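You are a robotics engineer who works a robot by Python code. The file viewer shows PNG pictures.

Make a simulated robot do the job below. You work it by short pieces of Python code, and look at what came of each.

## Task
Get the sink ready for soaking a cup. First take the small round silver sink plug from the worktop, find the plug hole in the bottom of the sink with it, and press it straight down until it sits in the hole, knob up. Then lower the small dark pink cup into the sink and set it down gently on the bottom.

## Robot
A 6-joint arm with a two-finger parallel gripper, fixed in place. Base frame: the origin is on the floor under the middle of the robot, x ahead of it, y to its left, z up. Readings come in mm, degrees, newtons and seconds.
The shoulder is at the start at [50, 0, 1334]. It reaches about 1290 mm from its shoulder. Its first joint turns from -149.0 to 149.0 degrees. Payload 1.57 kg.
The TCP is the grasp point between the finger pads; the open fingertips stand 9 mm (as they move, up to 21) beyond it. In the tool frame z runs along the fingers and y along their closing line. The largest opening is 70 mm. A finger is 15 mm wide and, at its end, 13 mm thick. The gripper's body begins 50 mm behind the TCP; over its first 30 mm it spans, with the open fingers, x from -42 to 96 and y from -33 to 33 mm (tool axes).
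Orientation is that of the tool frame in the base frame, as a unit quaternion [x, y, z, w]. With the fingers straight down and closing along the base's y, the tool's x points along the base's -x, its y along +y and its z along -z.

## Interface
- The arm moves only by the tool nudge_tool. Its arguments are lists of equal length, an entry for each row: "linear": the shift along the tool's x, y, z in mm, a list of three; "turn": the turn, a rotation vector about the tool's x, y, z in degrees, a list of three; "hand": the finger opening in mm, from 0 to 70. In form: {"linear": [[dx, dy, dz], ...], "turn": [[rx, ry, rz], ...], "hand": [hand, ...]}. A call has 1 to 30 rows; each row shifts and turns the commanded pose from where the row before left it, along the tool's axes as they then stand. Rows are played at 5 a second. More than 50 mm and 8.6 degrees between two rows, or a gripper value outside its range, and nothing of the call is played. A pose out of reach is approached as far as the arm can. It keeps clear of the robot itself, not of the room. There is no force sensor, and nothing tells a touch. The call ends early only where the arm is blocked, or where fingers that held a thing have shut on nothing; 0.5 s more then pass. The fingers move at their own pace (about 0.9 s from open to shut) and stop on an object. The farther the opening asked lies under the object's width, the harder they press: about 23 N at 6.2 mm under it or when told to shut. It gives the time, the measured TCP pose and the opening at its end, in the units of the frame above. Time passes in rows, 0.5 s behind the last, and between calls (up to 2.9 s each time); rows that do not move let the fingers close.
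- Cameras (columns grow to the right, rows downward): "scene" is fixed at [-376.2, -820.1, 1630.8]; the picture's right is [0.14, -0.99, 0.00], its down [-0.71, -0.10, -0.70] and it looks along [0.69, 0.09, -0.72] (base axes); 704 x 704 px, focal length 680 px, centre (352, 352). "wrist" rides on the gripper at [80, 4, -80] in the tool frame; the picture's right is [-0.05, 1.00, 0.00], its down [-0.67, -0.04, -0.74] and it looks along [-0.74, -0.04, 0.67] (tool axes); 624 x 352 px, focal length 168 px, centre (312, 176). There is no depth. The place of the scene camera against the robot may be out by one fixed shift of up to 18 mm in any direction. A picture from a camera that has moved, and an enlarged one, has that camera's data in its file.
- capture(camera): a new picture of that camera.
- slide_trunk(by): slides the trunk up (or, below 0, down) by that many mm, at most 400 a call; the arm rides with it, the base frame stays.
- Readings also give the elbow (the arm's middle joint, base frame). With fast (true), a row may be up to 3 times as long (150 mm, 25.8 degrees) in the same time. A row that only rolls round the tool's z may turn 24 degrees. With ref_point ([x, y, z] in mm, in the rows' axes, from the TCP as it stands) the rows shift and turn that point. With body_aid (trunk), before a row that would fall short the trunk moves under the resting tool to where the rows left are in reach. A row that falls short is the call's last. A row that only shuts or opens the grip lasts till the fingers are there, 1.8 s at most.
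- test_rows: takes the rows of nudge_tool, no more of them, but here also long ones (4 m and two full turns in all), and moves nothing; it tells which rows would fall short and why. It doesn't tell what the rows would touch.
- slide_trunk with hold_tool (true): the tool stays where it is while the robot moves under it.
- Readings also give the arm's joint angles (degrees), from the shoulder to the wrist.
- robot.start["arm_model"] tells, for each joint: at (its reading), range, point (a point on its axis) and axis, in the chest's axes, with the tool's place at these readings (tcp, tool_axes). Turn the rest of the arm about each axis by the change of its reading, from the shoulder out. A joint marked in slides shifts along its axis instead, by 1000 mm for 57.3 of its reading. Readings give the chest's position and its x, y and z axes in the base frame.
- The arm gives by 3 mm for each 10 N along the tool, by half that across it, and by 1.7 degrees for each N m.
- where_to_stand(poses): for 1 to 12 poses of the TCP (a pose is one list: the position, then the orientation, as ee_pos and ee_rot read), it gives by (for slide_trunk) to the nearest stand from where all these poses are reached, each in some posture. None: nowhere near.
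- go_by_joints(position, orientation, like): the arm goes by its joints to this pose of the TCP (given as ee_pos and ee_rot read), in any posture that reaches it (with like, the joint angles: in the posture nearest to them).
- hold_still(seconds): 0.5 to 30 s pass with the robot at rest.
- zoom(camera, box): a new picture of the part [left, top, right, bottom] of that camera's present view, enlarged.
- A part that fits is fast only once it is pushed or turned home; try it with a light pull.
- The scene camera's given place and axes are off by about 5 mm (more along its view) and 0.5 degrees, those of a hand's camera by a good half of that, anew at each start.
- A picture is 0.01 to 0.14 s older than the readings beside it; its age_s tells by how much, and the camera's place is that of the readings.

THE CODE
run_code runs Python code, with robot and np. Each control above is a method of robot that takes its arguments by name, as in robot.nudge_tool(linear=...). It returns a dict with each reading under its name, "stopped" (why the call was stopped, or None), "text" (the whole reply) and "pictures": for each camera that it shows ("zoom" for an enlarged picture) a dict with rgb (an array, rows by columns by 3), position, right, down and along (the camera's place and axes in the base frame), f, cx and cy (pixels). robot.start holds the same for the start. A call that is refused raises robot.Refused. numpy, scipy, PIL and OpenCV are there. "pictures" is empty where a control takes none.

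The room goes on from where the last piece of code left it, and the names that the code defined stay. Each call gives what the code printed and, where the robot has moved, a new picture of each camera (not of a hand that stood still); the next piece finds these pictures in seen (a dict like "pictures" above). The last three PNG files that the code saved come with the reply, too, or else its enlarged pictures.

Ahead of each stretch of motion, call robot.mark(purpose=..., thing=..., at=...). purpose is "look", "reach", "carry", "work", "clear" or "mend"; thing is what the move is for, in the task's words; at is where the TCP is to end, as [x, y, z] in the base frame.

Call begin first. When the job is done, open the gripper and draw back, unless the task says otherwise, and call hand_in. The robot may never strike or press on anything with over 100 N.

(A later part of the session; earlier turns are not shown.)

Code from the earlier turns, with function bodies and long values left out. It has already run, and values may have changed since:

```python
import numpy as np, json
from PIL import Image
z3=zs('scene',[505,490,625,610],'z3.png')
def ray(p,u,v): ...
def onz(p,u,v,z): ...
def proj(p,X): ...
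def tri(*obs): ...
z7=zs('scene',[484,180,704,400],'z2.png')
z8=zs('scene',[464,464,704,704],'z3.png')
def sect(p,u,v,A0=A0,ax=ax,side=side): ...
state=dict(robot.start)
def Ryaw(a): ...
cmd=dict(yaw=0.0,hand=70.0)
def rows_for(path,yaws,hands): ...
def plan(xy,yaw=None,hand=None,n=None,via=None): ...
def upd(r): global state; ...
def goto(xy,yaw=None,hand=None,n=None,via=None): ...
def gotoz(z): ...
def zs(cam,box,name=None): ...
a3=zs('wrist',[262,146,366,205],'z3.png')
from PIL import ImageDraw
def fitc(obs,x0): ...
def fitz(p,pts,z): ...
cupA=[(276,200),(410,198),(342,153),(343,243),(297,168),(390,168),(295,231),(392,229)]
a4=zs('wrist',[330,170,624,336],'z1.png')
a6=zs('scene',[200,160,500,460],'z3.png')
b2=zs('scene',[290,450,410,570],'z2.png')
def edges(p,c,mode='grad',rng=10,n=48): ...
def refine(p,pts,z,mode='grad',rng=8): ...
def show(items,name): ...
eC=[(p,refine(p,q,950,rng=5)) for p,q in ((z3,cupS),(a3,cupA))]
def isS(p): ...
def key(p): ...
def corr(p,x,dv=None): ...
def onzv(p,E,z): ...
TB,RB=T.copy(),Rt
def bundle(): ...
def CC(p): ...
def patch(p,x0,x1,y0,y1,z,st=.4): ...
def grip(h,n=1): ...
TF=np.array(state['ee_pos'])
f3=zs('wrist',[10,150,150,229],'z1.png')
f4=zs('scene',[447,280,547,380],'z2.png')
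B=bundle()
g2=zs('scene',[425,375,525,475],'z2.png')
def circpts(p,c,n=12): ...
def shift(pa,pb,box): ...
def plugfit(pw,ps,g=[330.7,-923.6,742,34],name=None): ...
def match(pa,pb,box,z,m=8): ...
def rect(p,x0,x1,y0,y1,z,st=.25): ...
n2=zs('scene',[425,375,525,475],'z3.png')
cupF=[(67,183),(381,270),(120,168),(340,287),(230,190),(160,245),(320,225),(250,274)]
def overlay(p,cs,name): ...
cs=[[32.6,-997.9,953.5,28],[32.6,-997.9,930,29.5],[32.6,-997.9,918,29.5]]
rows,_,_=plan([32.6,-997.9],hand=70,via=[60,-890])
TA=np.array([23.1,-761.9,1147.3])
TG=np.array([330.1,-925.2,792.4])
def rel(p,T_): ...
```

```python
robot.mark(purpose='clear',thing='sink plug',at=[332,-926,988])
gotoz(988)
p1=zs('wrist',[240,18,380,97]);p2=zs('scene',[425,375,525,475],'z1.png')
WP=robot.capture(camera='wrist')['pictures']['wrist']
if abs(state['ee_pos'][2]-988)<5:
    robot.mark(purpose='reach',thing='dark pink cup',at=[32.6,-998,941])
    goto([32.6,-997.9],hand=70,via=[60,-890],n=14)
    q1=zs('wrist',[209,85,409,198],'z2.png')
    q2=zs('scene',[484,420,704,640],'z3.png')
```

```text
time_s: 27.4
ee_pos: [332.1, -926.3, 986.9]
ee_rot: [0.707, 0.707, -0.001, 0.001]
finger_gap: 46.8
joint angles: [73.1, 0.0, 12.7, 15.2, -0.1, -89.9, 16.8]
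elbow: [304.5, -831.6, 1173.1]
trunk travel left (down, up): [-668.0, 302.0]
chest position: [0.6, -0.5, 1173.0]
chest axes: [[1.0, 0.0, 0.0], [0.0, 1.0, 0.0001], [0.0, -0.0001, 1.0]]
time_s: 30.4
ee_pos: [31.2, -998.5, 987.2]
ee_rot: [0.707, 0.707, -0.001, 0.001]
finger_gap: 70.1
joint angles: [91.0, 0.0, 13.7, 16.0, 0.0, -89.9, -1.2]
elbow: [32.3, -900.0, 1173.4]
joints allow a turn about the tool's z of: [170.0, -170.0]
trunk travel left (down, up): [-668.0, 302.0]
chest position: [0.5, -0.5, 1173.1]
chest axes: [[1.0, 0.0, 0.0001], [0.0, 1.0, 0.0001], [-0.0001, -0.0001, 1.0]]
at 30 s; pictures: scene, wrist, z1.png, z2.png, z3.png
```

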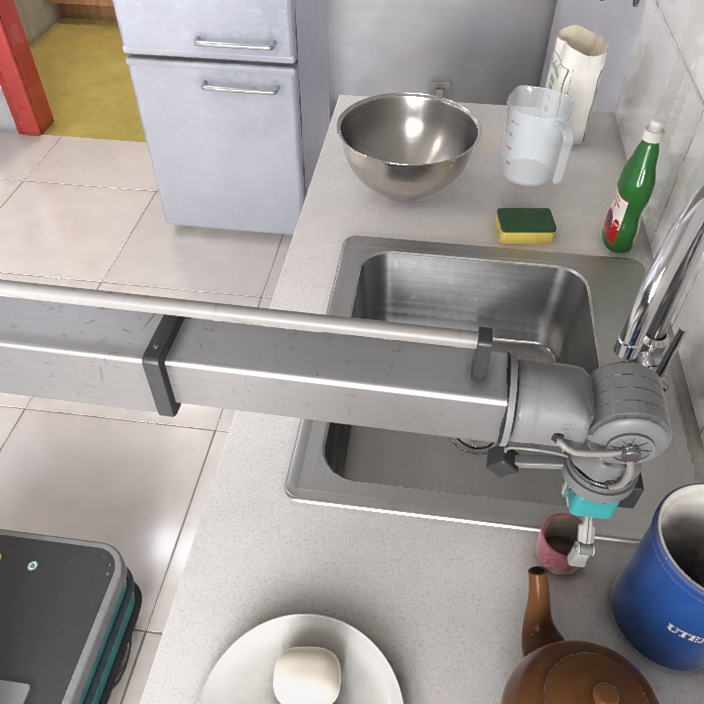

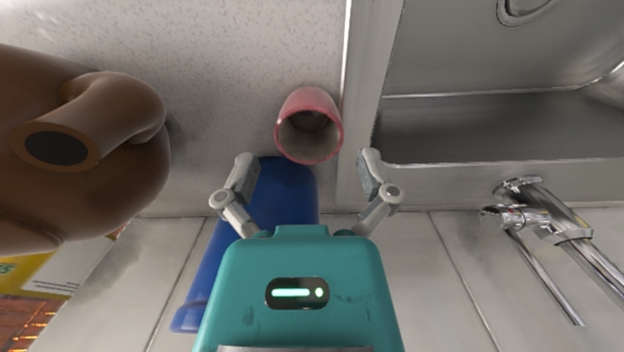

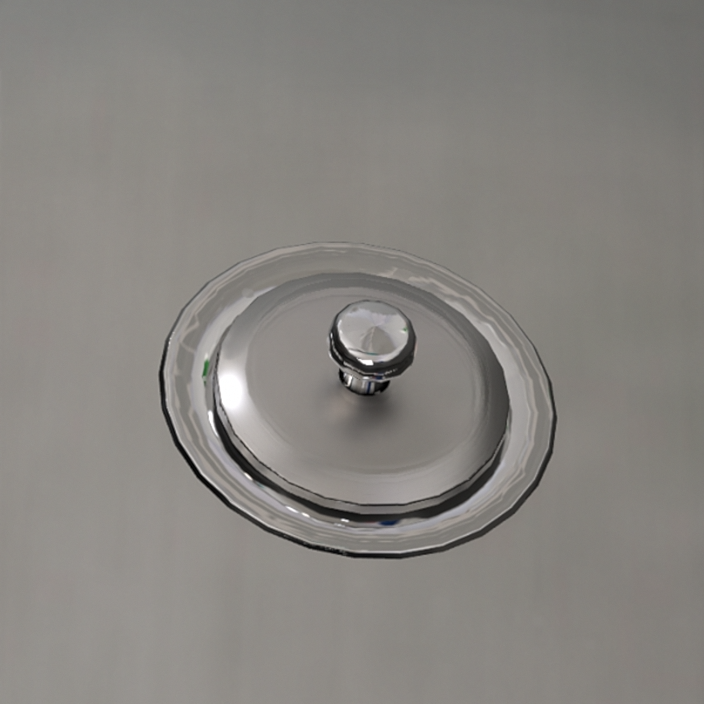

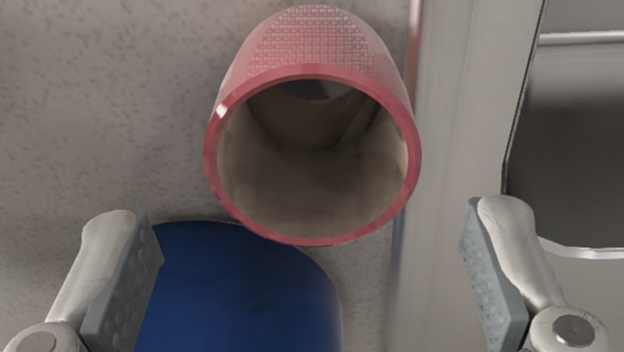

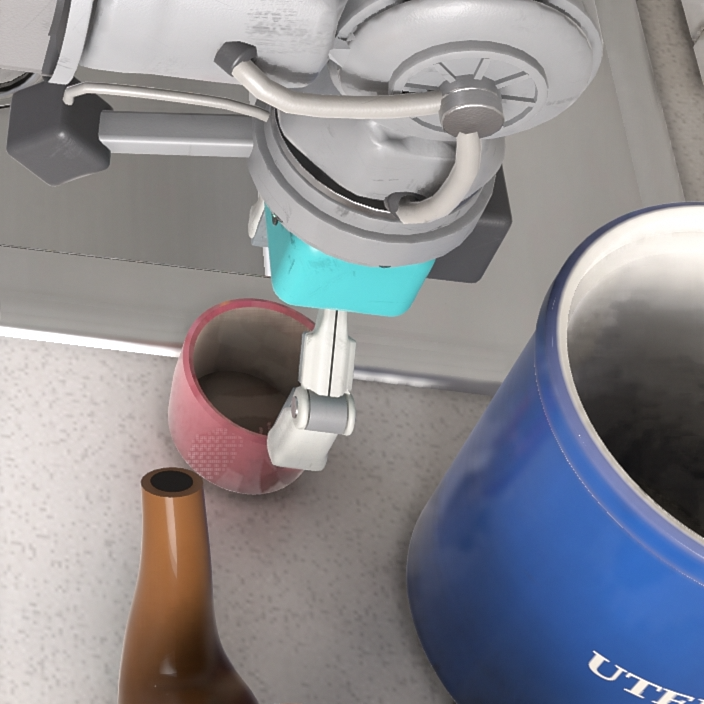

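```python
cupQ=[(203,155),(422,152),(312,64),(315,245)]
c,_=fitz(CC(q1),cupQ,953.5);print(c,fitc([(CC(q1),cupQ*8),(CC(z3),eC[0][1])],B['cup']))
off=c[:2]-np.array(state['ee_pos'][:2]);print(off)
if abs(off[0])<2 and abs(off[1])<2.2:
    gotoz(941)
    r1=zs('wrist',[199,100,419,224],'z1.png');r2=zs('scene',[505,470,645,610],'z2.png')
```

```text
[  33.5 -997.2   27.9] (array([  33.4, -998.2,  952.2,   28.1]), 0.23)
[2.3 1.3]
at 30 s; pictures: none, as the robot has not moved
```

```python
robot.mark(purpose='reach',thing='dark pink cup',at=[33.4,-997.7,941])
gotoz(941)
r0=zs('wrist',[199,100,419,224],'z1.png')
if not state['stopped']:
    upd(robot.nudge_tool(linear=[[0.8,2.0,0],[0,0,0]],turn=[[0,0,0]]*2,hand=[64,50]));cmd['hand']=50
r1=zs('wrist',[199,100,419,224],'z2.png');r2=zs('scene',[505,470,645,610],'z3.png')
```

```text
time_s: 31.6
ee_pos: [31.6, -998.4, 940.9]
ee_rot: [0.707, 0.707, -0.001, 0.001]
finger_gap: 70.1
joint angles: [91.0, 0.0, 13.7, 16.0, 0.0, -89.9, -1.2]
elbow: [35.5, -900.3, 1127.9]
trunk travel left (down, up): [-622.0, 348.0]
chest position: [-0.5, -0.1, 1127.4]
chest axes: [[1.0, 0.0, 0.0001], [0.0, 1.0, 0.0], [-0.0001, 0.0, 1.0]]
time_s: 32.7
ee_pos: [34.2, -997.5, 941.2]
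ee_rot: [0.707, 0.707, -0.001, 0.002]
finger_gap: 54.1
joint angles: [90.9, 0.0, 13.7, 16.0, 0.0, -89.8, -1.0]
elbow: [35.4, -897.6, 1127.0]
joints allow a turn about the tool's z of: [170.0, -170.0]
trunk travel left (down, up): [-622.0, 348.0]
chest position: [-0.5, 0.0, 1127.5]
chest axes: [[1.0, 0.0, 0.0001], [0.0, 1.0, -0.0001], [-0.0001, 0.0001, 1.0]]
at 33 s; pictures: scene, wrist, z1.png, z2.png, z3.png
```

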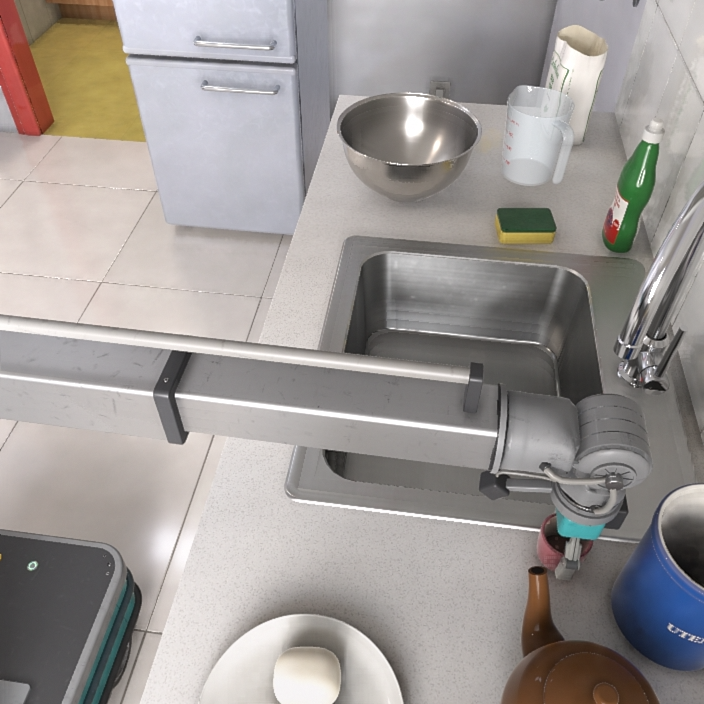

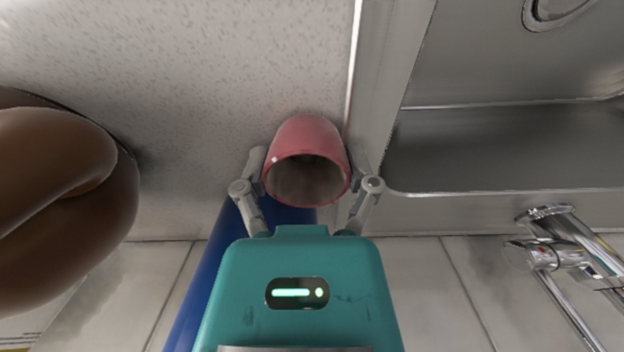

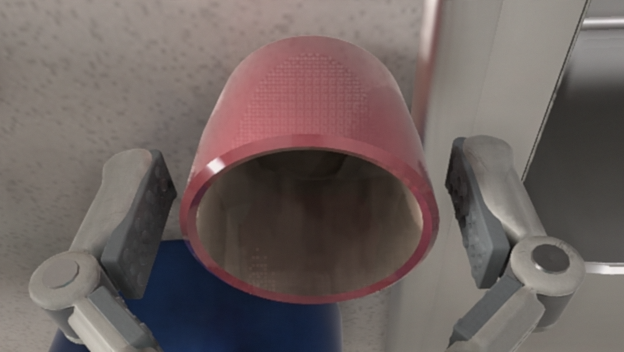

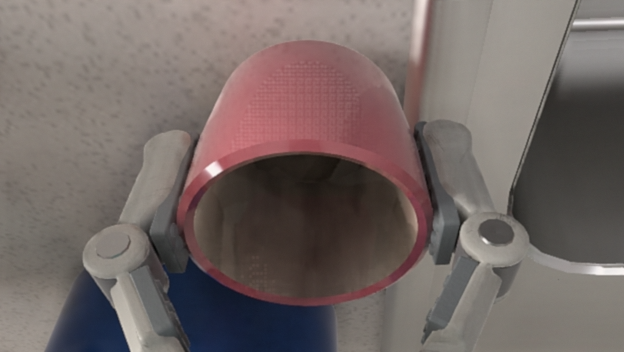

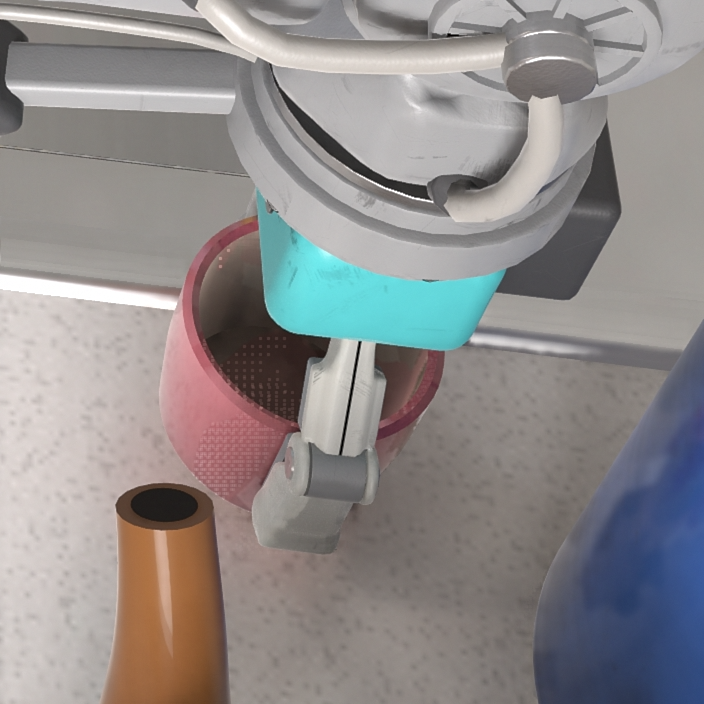

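```python
robot.mark(purpose='carry',thing='dark pink cup',at=[222,-890,770])
gotoz(980)
s1=zs('wrist',[199,100,419,224])
sh=shift(r1,s1,(200,130,420,310));print('cup in hand',sh)
if state['finger_gap']>52 and max(map(abs,sh[0]))<6:
    goto([222,-890],via=[50,-895],n=12)
t1=zs('wrist',[199,100,419,224],'z1.png');print(shift(r1,t1,(200,130,420,310)))
```

```text
time_s: 34.7
ee_pos: [34.0, -997.7, 979.9]
ee_rot: [0.707, 0.707, -0.001, 0.001]
finger_gap: 50.0
joint angles: [90.9, 0.0, 13.7, 16.0, -0.1, -89.9, -1.0]
elbow: [34.8, -893.4, 1166.4]
trunk travel left (down, up): [-661.0, 309.0]
chest position: [0.8, -1.0, 1167.0]
chest axes: [[1.0, 0.0, 0.0001], [0.0, 1.0, 0.0001], [-0.0001, -0.0001, 1.0]]
stopped: the held thing left the tool; the commanded pose is now the measured one
STOPPED the held thing left the tool; the commanded pose is now the measured one
cup in hand ((-14, -92), 0.78)
((-14, -92), 0.78)
at 35 s; pictures: scene, wrist, z1.png
```

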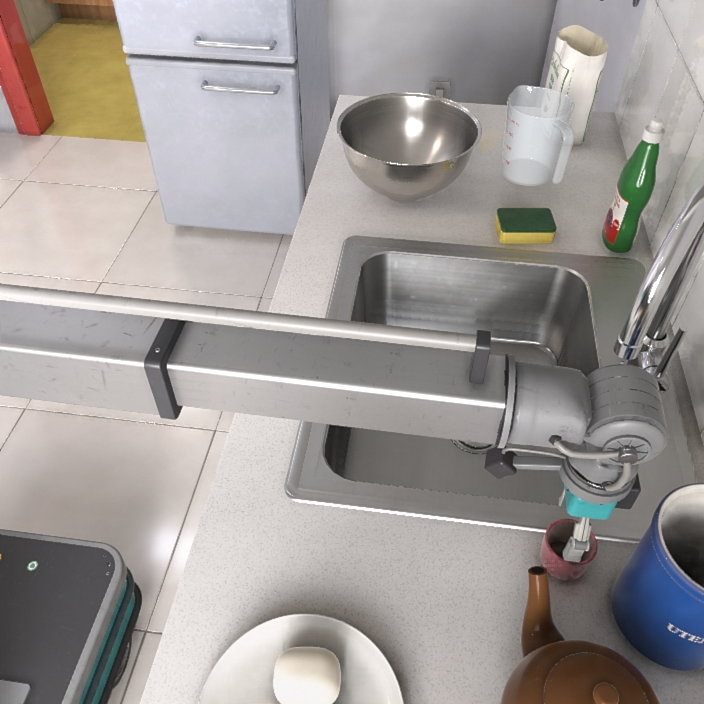

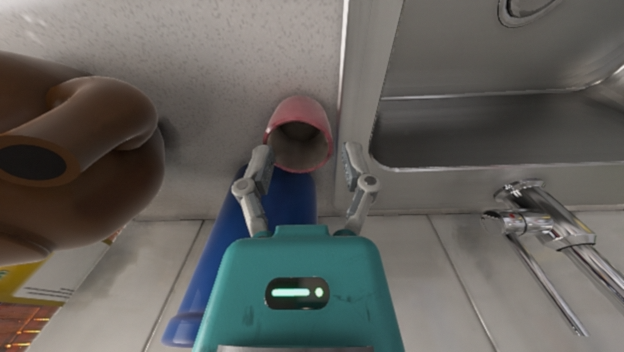

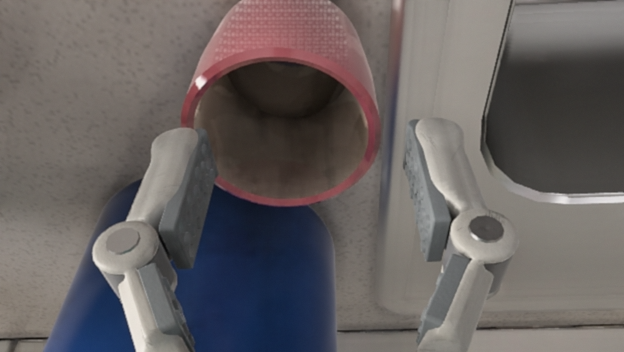

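```python
u1=zs('wrist',[199,80,399,193],'z1.png');u2=zs('scene',[510,490,630,610],'z2.png')
cupU=[(181,112),(380,125),(281,48),(283,206)]
c,_=fitz(CC(t1),cupU,953);print(c)
for p in (q1,r0,r1):
    e=refine(CC(p),circpts(CC(p),[33.4,-997.7,953,28]),953,'grad',6)
e1_=refine(CC(u1),circpts(CC(u1),[c[0],c[1],953,28]),953,'grad',5)
overlay(u2,[[c[0],c[1],953,28],[c[0],c[1],935,28],[c[0],c[1],925,27.5],[c[0],c[1],915,25]],'z3.png')
```

```text
[   26.  -1002.2    27.9]
[  33.2 -997.7   28.3] 48 48
[  32.3 -997.8   28.1] 47 48
[  34.6 -997.7   28.4] 48 48
[   26.1 -1002.1    28. ] 45 48
at 35 s; pictures: z1.png, z2.png, z3.png
```

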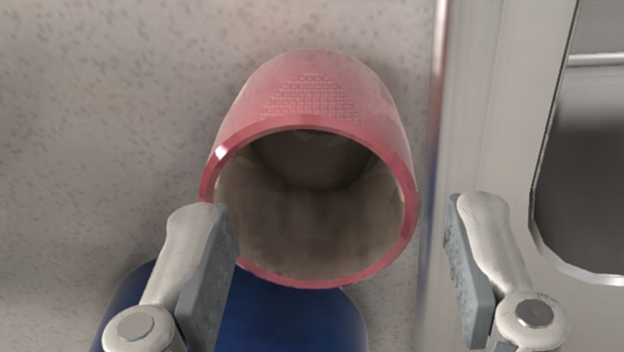

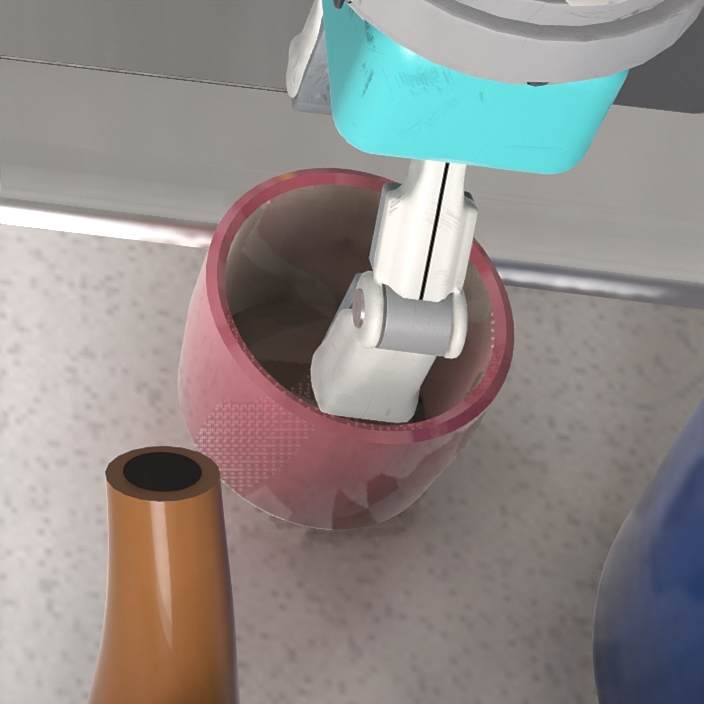

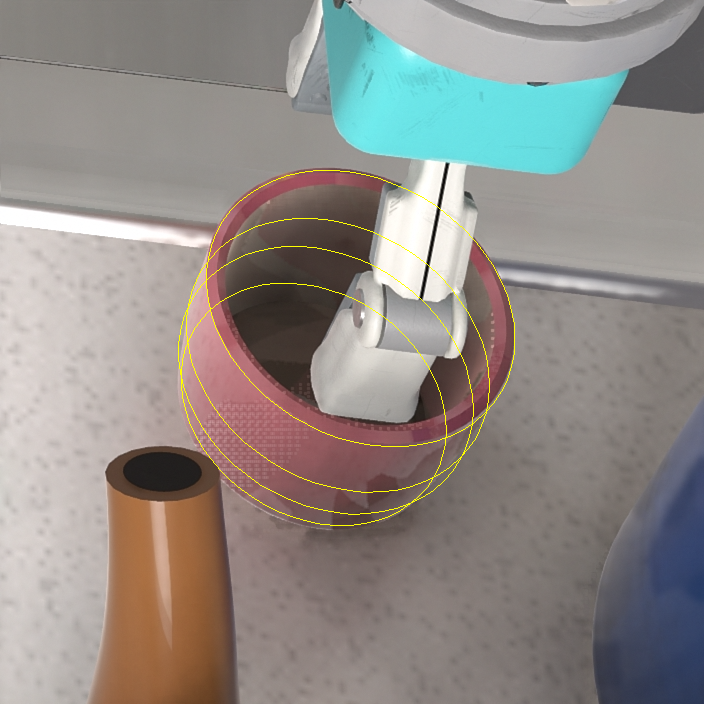

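```python
robot.mark(purpose='mend',thing='dark pink cup',at=[26,-1002,939])
goto([26.0,-1002.1],hand=70,n=3)
if state['finger_gap']>68:
    gotoz(939)
    v0=zs('wrist',[199,100,419,224],'z1.png')
    e=refine(CC(v0),circpts(CC(v0),[26,-1002,953,28]),953,'grad',6)
    if not state['stopped']:
        grip(0)
        v1=zs('wrist',[199,100,419,224],'z2.png');v2=zs('scene',[505,470,645,610],'z3.png')
```

```text
time_s: 35.6
ee_pos: [27.4, -1001.9, 980.9]
ee_rot: [0.707, 0.707, -0.001, 0.001]
finger_gap: 70.0
joint angles: [91.3, 0.0, 13.8, 16.1, 0.0, -89.9, -1.4]
elbow: [31.1, -902.7, 1167.5]
joints allow a turn about the tool's z of: [170.0, -170.0]
trunk travel left (down, up): [-661.0, 309.0]
chest position: [0.8, -0.9, 1167.0]
chest axes: [[1.0, 0.0, 0.0001], [0.0, 1.0, 0.0], [-0.0001, 0.0, 1.0]]
time_s: 36.6
ee_pos: [27.1, -1002.2, 937.3]
ee_rot: [0.707, 0.707, -0.001, 0.001]
finger_gap: 70.0
joint angles: [91.3, 0.0, 13.8, 16.1, -0.1, -89.9, -1.5]
elbow: [28.1, -901.2, 1123.8]
trunk travel left (down, up): [-620.0, 350.0]
chest position: [-0.1, 0.2, 1123.2]
chest axes: [[1.0, 0.0, 0.0001], [0.0, 1.0, 0.0001], [-0.0001, -0.0001, 1.0]]
[   25.7 -1002.5    28.6] 47 48
time_s: 37.7
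ee_pos: [26.9, -1001.5, 938.6]
ee_rot: [0.707, 0.707, -0.001, 0.001]
finger_gap: 54.5
joint angles: [91.3, 0.0, 13.8, 16.1, 0.0, -89.9, -1.5]
elbow: [28.1, -901.2, 1123.8]
joints allow a turn about the tool's z of: [170.0, -170.0]
trunk travel left (down, up): [-620.0, 350.0]
chest position: [-0.2, -0.4, 1124.4]
chest axes: [[1.0, 0.0, 0.0001], [0.0, 1.0, -0.0004], [-0.0001, 0.0004, 1.0]]
at 38 s; pictures: scene, wrist, z1.png, z2.png, z3.png
```

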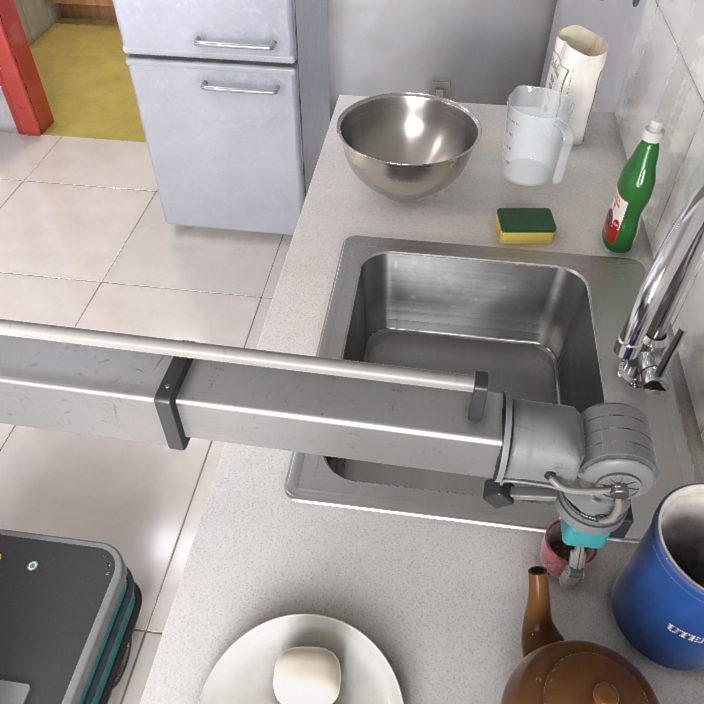

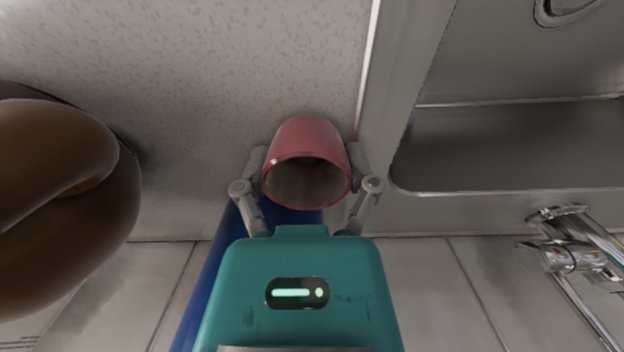

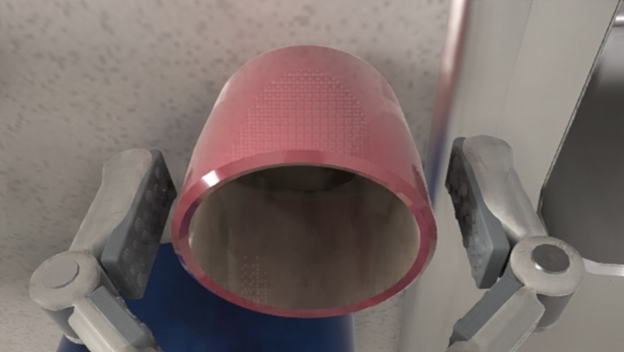

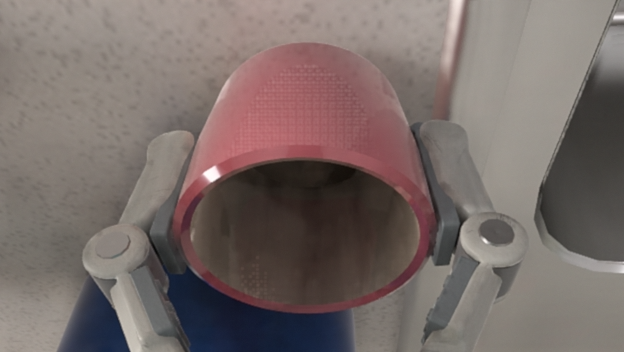

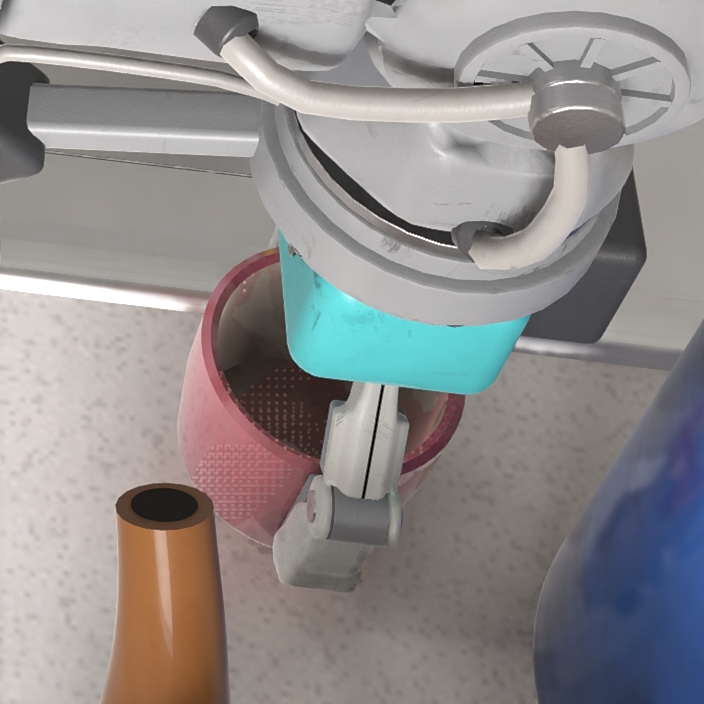

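```python
robot.mark(purpose='carry',thing='dark pink cup',at=[27,-1002,956])
upd(robot.slide_trunk(by=18))
w1_=zs('wrist',[199,100,419,224],'z1.png');w2_=zs('scene',[505,470,645,610],'z2.png')
print('cup in hand',shift(v1,w1_,(200,130,420,320)))
```

```text
time_s: 38.5
ee_pos: [26.5, -1001.7, 956.1]
ee_rot: [0.707, 0.707, -0.001, 0.001]
finger_gap: 54.5
joint angles: [91.3, 0.0, 13.8, 16.1, 0.0, -89.9, -1.5]
elbow: [27.7, -902.5, 1141.3]
trunk travel left (down, up): [-638.0, 332.0]
chest position: [-0.7, -0.4, 1144.1]
chest axes: [[1.0, 0.0, 0.0001], [0.0, 1.0, 0.0001], [-0.0001, -0.0001, 1.0]]
cup in hand ((0, -1), 0.98)
at 38 s; pictures: scene, wrist, z1.png, z2.png
```

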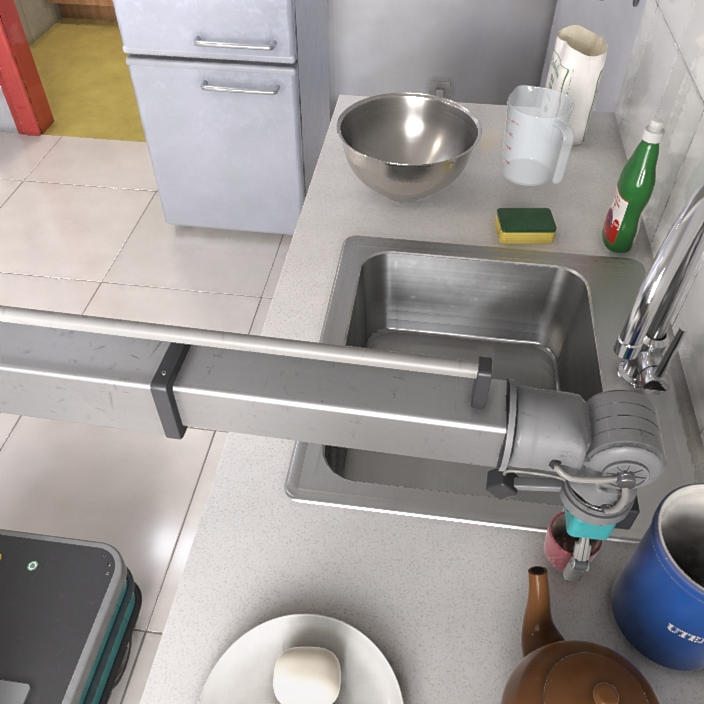

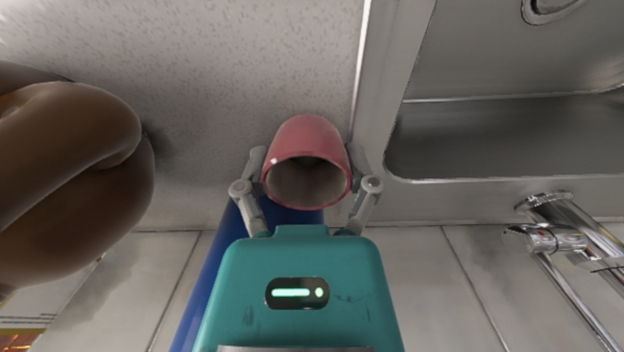

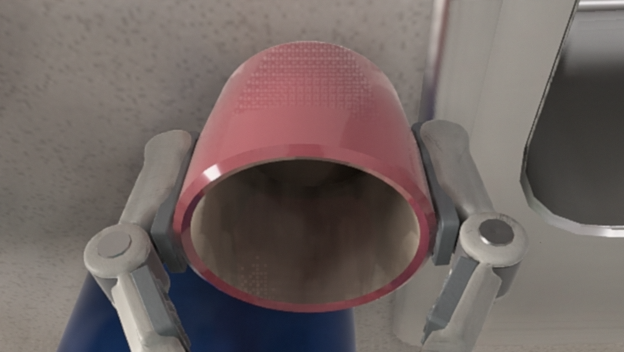

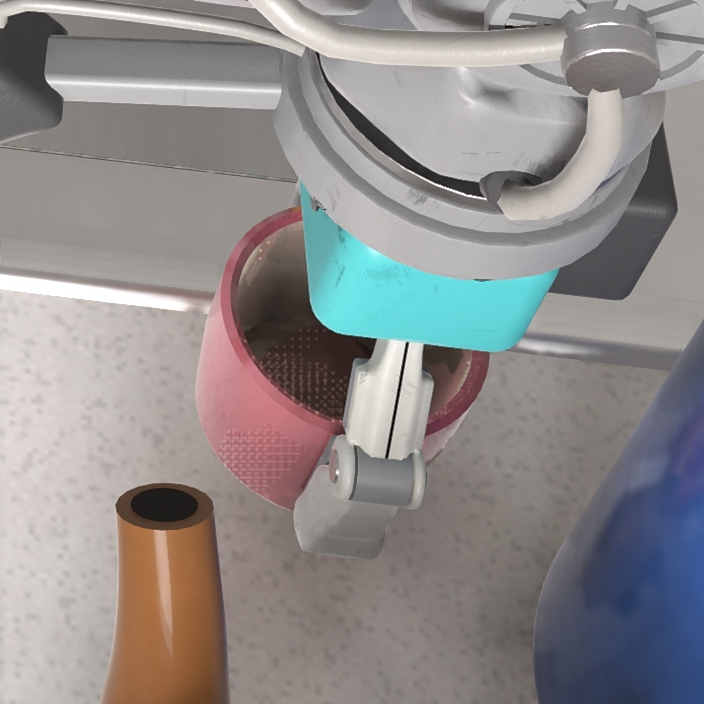

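```python
x1=zs('wrist',[199,100,419,224]);sh=shift(w1_,x1,(200,130,420,320));print(sh)
if max(map(abs,sh[0]))<=1:
    robot.mark(purpose='carry',thing='dark pink cup',at=[222,-890,768])
    goto([222,-890],via=[52,-897],n=14)
    x1=zs('wrist',[199,100,419,224],'z1.png');print(shift(w1_,x1,(200,130,420,320)))
    x2=zs('scene',[420,330,560,470],'z2.png')
```

```text
((0, 0), 1.0)
time_s: 41.5
ee_pos: [221.3, -889.8, 956.2]
ee_rot: [0.707, 0.707, -0.001, 0.001]
finger_gap: 54.0
joint angles: [79.1, 0.0, 11.1, 13.3, -0.1, -89.9, 10.8]
elbow: [204.9, -790.4, 1142.6]
joints allow a turn about the tool's z of: [160.0, -180.0]
trunk travel left (down, up): [-638.0, 332.0]
chest position: [-0.6, -0.3, 1143.7]
chest axes: [[1.0, 0.0, -0.0001], [0.0, 1.0, 0.0001], [0.0001, -0.0001, 1.0]]
((-1, 0), 0.89)
at 42 s; pictures: scene, wrist, z1.png, z2.png
```

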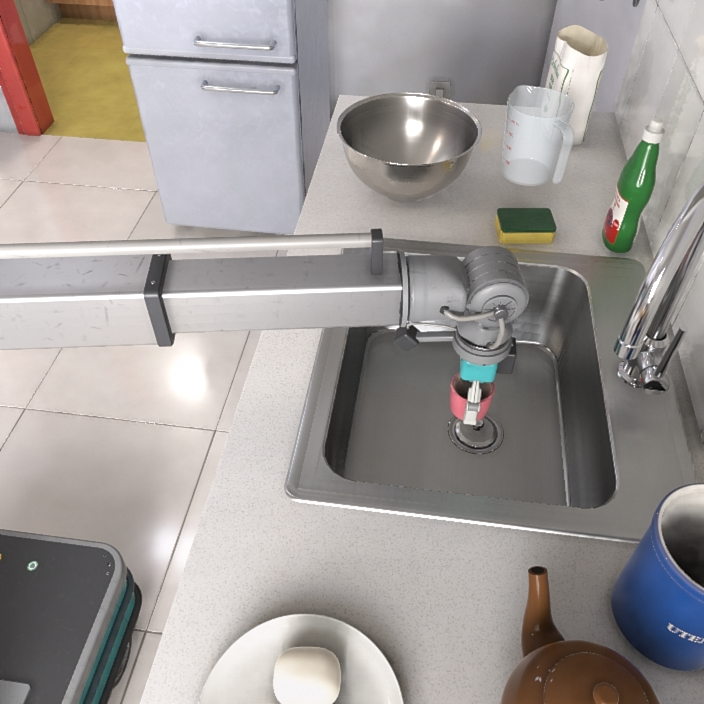

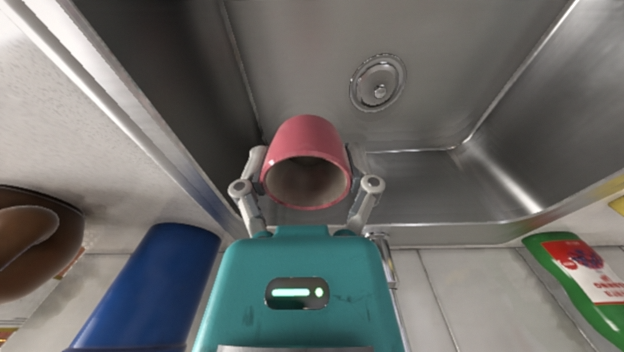

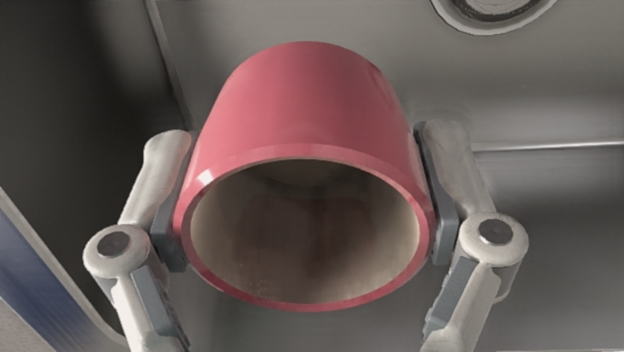

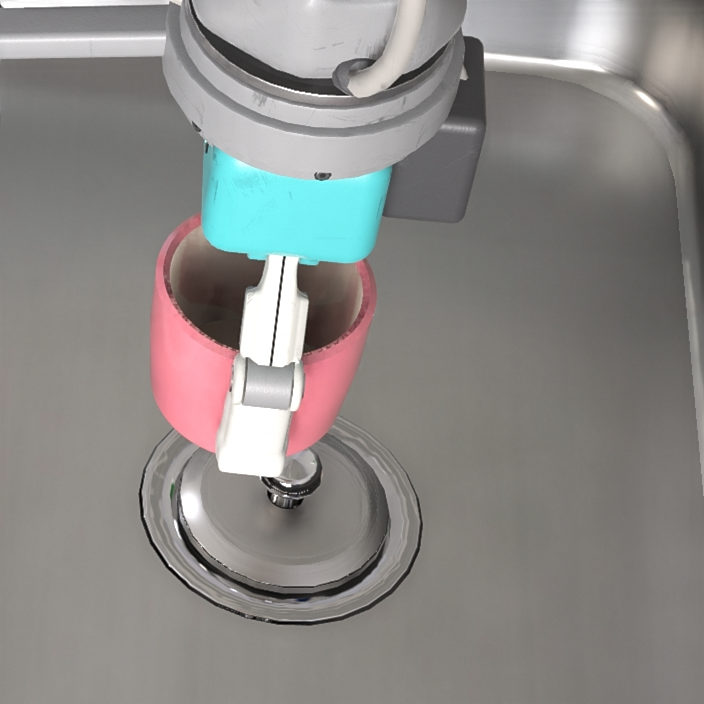

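```python
WX=seen['wrist']
robot.mark(purpose='carry',thing='dark pink cup',at=[222,-890,768])
gotoz(778)
y1=zs('wrist',[199,100,419,224]);print(shift(x1,y1,(200,130,420,320)))
y0=zs('wrist',[199,70,419,194],'z1.png')
y2=zs('scene',[410,410,530,530],'z2.png')
```

```text
time_s: 43.9
ee_pos: [221.2, -891.4, 776.0]
ee_rot: [0.707, 0.707, -0.001, 0.001]
finger_gap: 54.0
joint angles: [79.1, 0.0, 11.2, 13.3, -0.1, -89.9, 10.8]
elbow: [203.0, -792.1, 965.0]
trunk travel left (down, up): [-459.0, 511.0]
chest position: [-0.2, -0.2, 963.3]
chest axes: [[1.0, 0.0, 0.0], [0.0, 1.0, 0.0001], [0.0, -0.0001, 1.0]]
((-3, -116), 0.44)
at 44 s; pictures: scene, wrist, z1.png, z2.png
```

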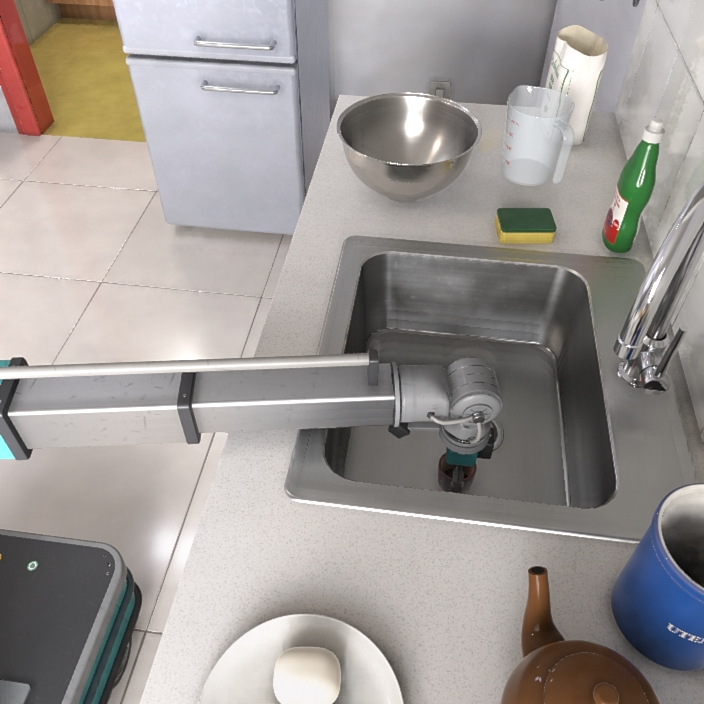

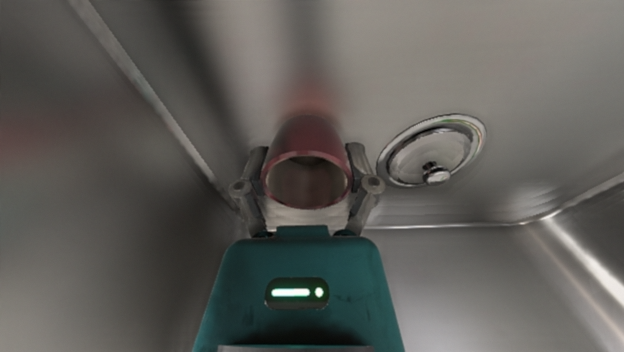

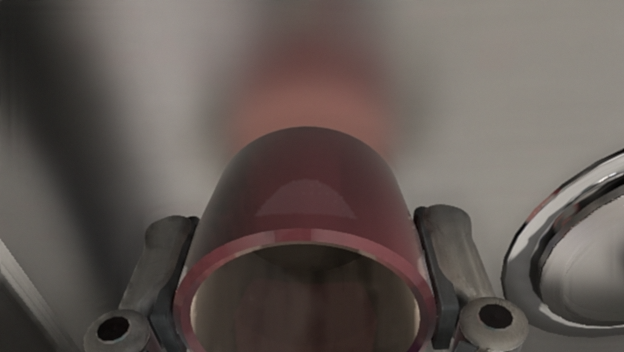

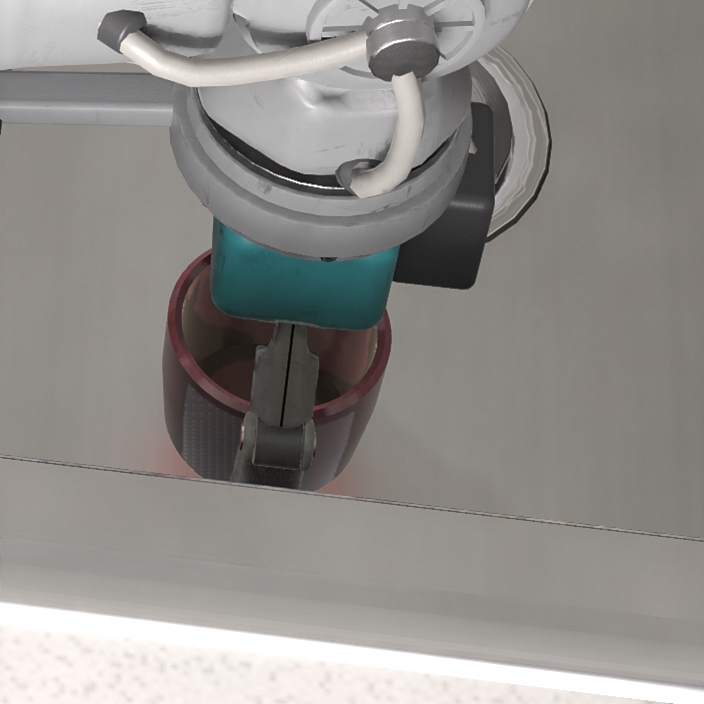

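```python
upd(robot.slide_trunk(by=-6))
aa1=zs('wrist',[199,70,419,194]);aa2=zs('scene',[410,410,530,530])
print('hand',shift(y2,aa2,(205,250,480,335)),proj(CC(y2),[200,-890,835-6])-proj(CC(y2),[200,-890,835]))
if abs(state['chest axes'][1][2])<0.0003 and not state['stopped']:
    upd(robot.slide_trunk(by=-2.5))
bb1=zs('wrist',[199,70,419,194],'z1.png');bb2=zs('scene',[410,410,530,530],'z2.png')
print('hand',shift(aa2,bb2,(200,265,480,350)),'cup',shift(aa2,bb2,(150,300,230,440)),'in hand',shift(aa1,bb1,(200,115,420,300)))
```

```text
time_s: 44.7
ee_pos: [221.4, -891.3, 772.0]
ee_rot: [0.707, 0.707, -0.001, 0.001]
finger_gap: 54.0
joint angles: [79.1, 0.0, 11.2, 13.3, -0.1, -89.9, 10.8]
elbow: [200.6, -790.0, 959.0]
trunk travel left (down, up): [-453.0, 517.0]
chest position: [0.5, -0.9, 959.6]
chest axes: [[1.0, 0.0, 0.0001], [0.0, 1.0, 0.0001], [-0.0001, -0.0001, 1.0]]
hand ((-3, 11), 0.99) [-2.96199747 14.33147762]
time_s: 45.3
ee_pos: [221.6, -890.8, 769.8]
ee_rot: [0.707, 0.707, -0.001, 0.001]
finger_gap: 54.0
joint angles: [79.1, 0.0, 11.2, 13.3, -0.1, -89.9, 10.8]
elbow: [203.6, -792.7, 957.3]
trunk travel left (down, up): [-451.0, 519.0]
chest position: [0.4, -0.1, 955.7]
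chest axes: [[1.0, 0.0, 0.0], [0.0, 1.0, 0.0001], [0.0, -0.0001, 1.0]]
hand ((-1, 8), 1.0) cup ((0, 8), 0.99) in hand ((0, 0), 0.99)
at 45 s; pictures: scene, wrist, z1.png, z2.png
```

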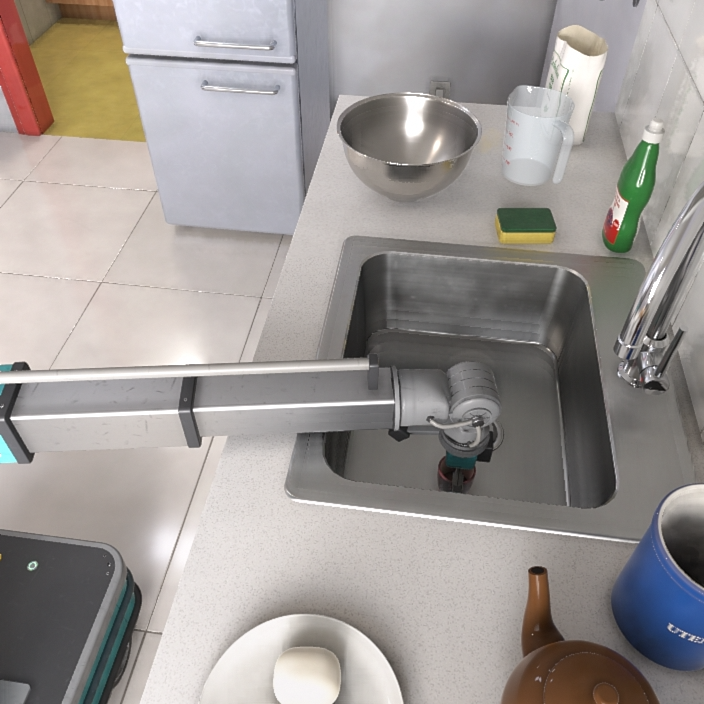

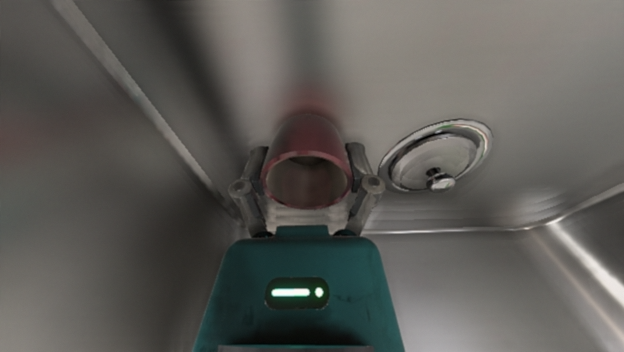

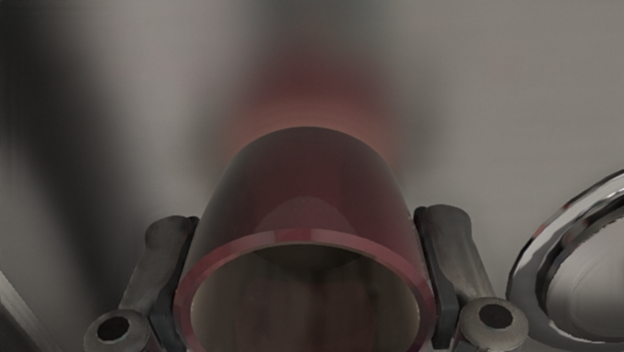

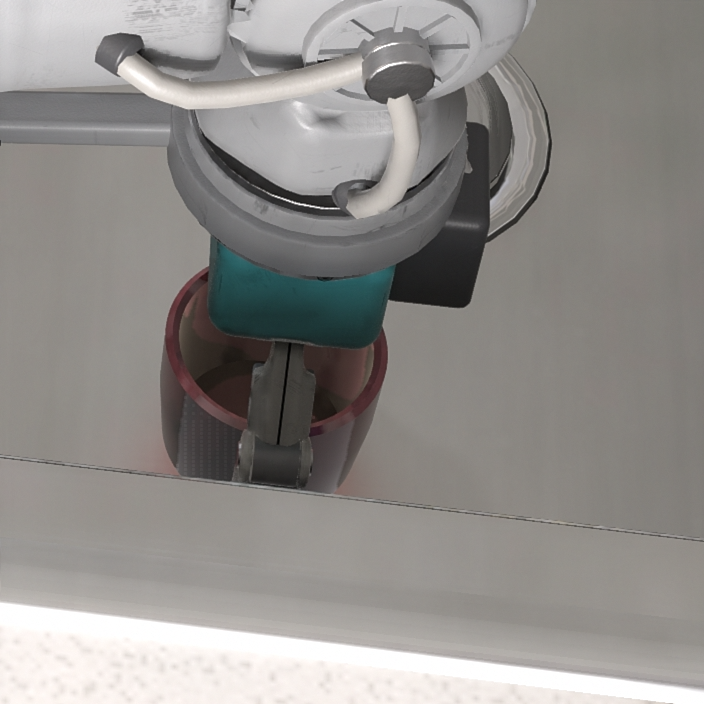

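```python
upd(robot.slide_trunk(by=-3))
cc1=zs('wrist',[199,70,419,194],'z1.png');cc2=zs('scene',[410,410,530,530],'z2.png');cc3=zs('scene',[190,330,390,530],'z3.png')
print('hand',shift(bb2,cc2,(200,270,480,355)),'cup',shift(bb2,cc2,(150,300,230,440)),'in hand',shift(bb1,cc1,(200,115,420,300)))
```

```text
time_s: 45.9
ee_pos: [221.9, -890.6, 767.9]
ee_rot: [0.707, 0.707, -0.001, 0.002]
finger_gap: 54.5
joint angles: [79.1, 0.0, 11.2, 13.3, 0.0, -89.9, 10.8]
elbow: [202.1, -791.3, 953.0]
trunk travel left (down, up): [-448.0, 522.0]
chest position: [-0.1, 0.6, 953.3]
chest axes: [[1.0, 0.0, 0.0004], [0.0, 1.0, -0.0013], [-0.0004, 0.0013, 1.0]]
hand ((-1, 3), 0.99) cup ((-1, 2), 0.99) in hand ((0, 1), 0.99)
at 46 s; pictures: scene, wrist, z1.png, z2.png, z3.png
```

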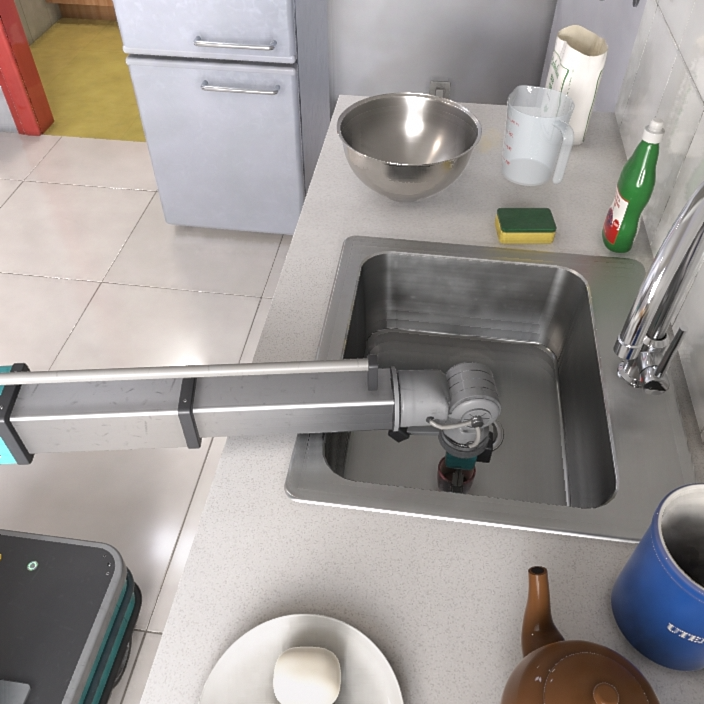

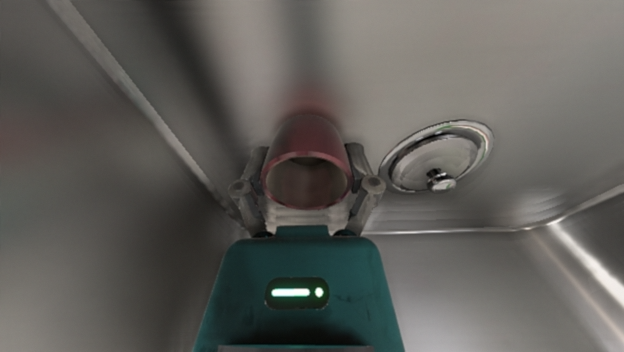

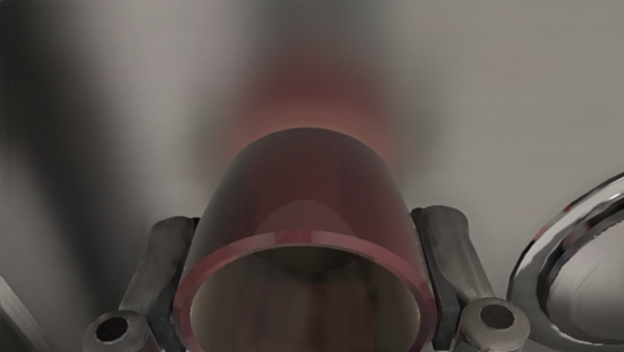

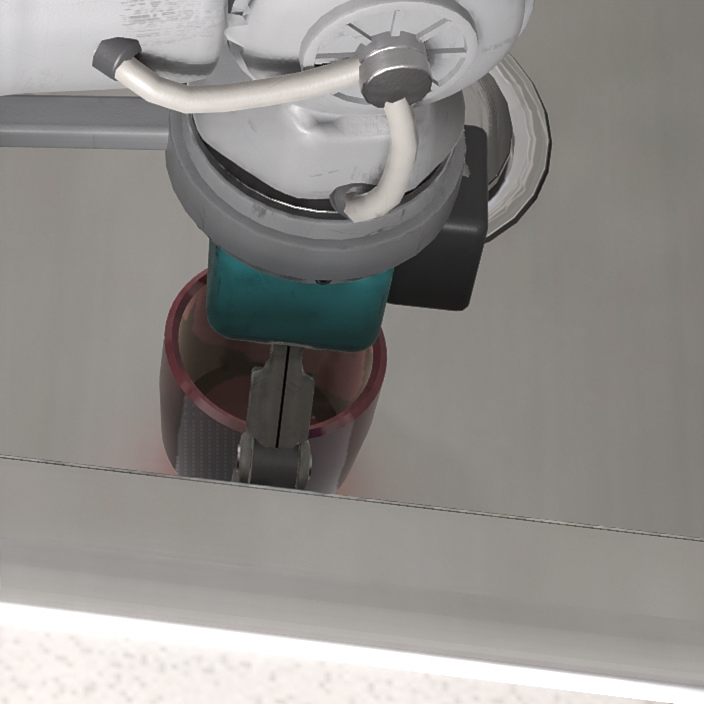

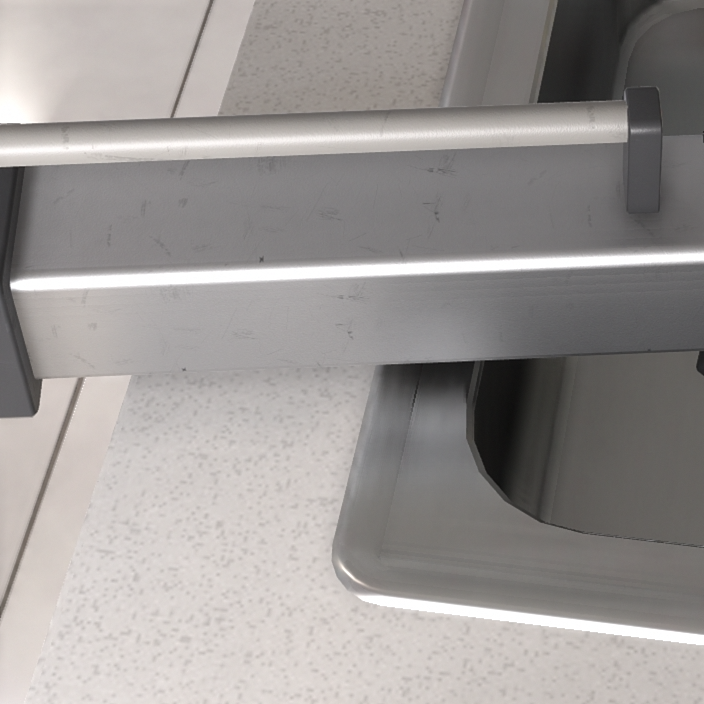

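```python
robot.mark(purpose='clear',thing='dark pink cup',at=[222,-890,1070])
grip(70)
dd2=zs('scene',[410,410,530,530]);print('cup after release',shift(cc2,dd2,(150,300,205,440)))
if state['finger_gap']>67:
    gotoz(1070)
ee2=zs('scene',[410,390,530,510],'z1.png');ee1=zs('wrist',[260,10,420,100],'z2.png')
ee3=zs('scene',[425,375,525,475]);print('plug since release',shift(p2,ee3,(200,260,520,470)))
```

```text
time_s: 46.7
ee_pos: [221.4, -890.5, 766.7]
ee_rot: [0.707, 0.707, -0.001, 0.002]
finger_gap: 69.6
joint angles: [79.1, 0.0, 11.2, 13.3, 0.0, -89.8, 10.8]
elbow: [201.5, -793.2, 953.5]
joints allow a turn about the tool's z of: [160.0, -180.0]
trunk travel left (down, up): [-448.0, 522.0]
chest position: [0.5, -0.3, 952.5]
chest axes: [[1.0, 0.0, 0.0001], [0.0, 1.0, 0.0], [-0.0001, 0.0, 1.0]]
cup after release ((0, 0), 0.99)
time_s: 50.6
ee_pos: [221.4, -890.6, 1070.3]
ee_rot: [0.707, 0.707, -0.001, 0.002]
finger_gap: 69.6
joint angles: [79.1, 0.0, 11.2, 13.3, -0.1, -89.8, 10.8]
elbow: [205.9, -792.0, 1253.9]
trunk travel left (down, up): [-751.0, 219.0]
chest position: [-1.5, 1.3, 1255.4]
chest axes: [[1.0, 0.0, 0.0001], [0.0, 1.0, 0.0001], [-0.0001, -0.0001, 1.0]]
plug since release ((0, 0), 0.99)
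at 51 s; pictures: scene, wrist, z1.png, z2.png
```

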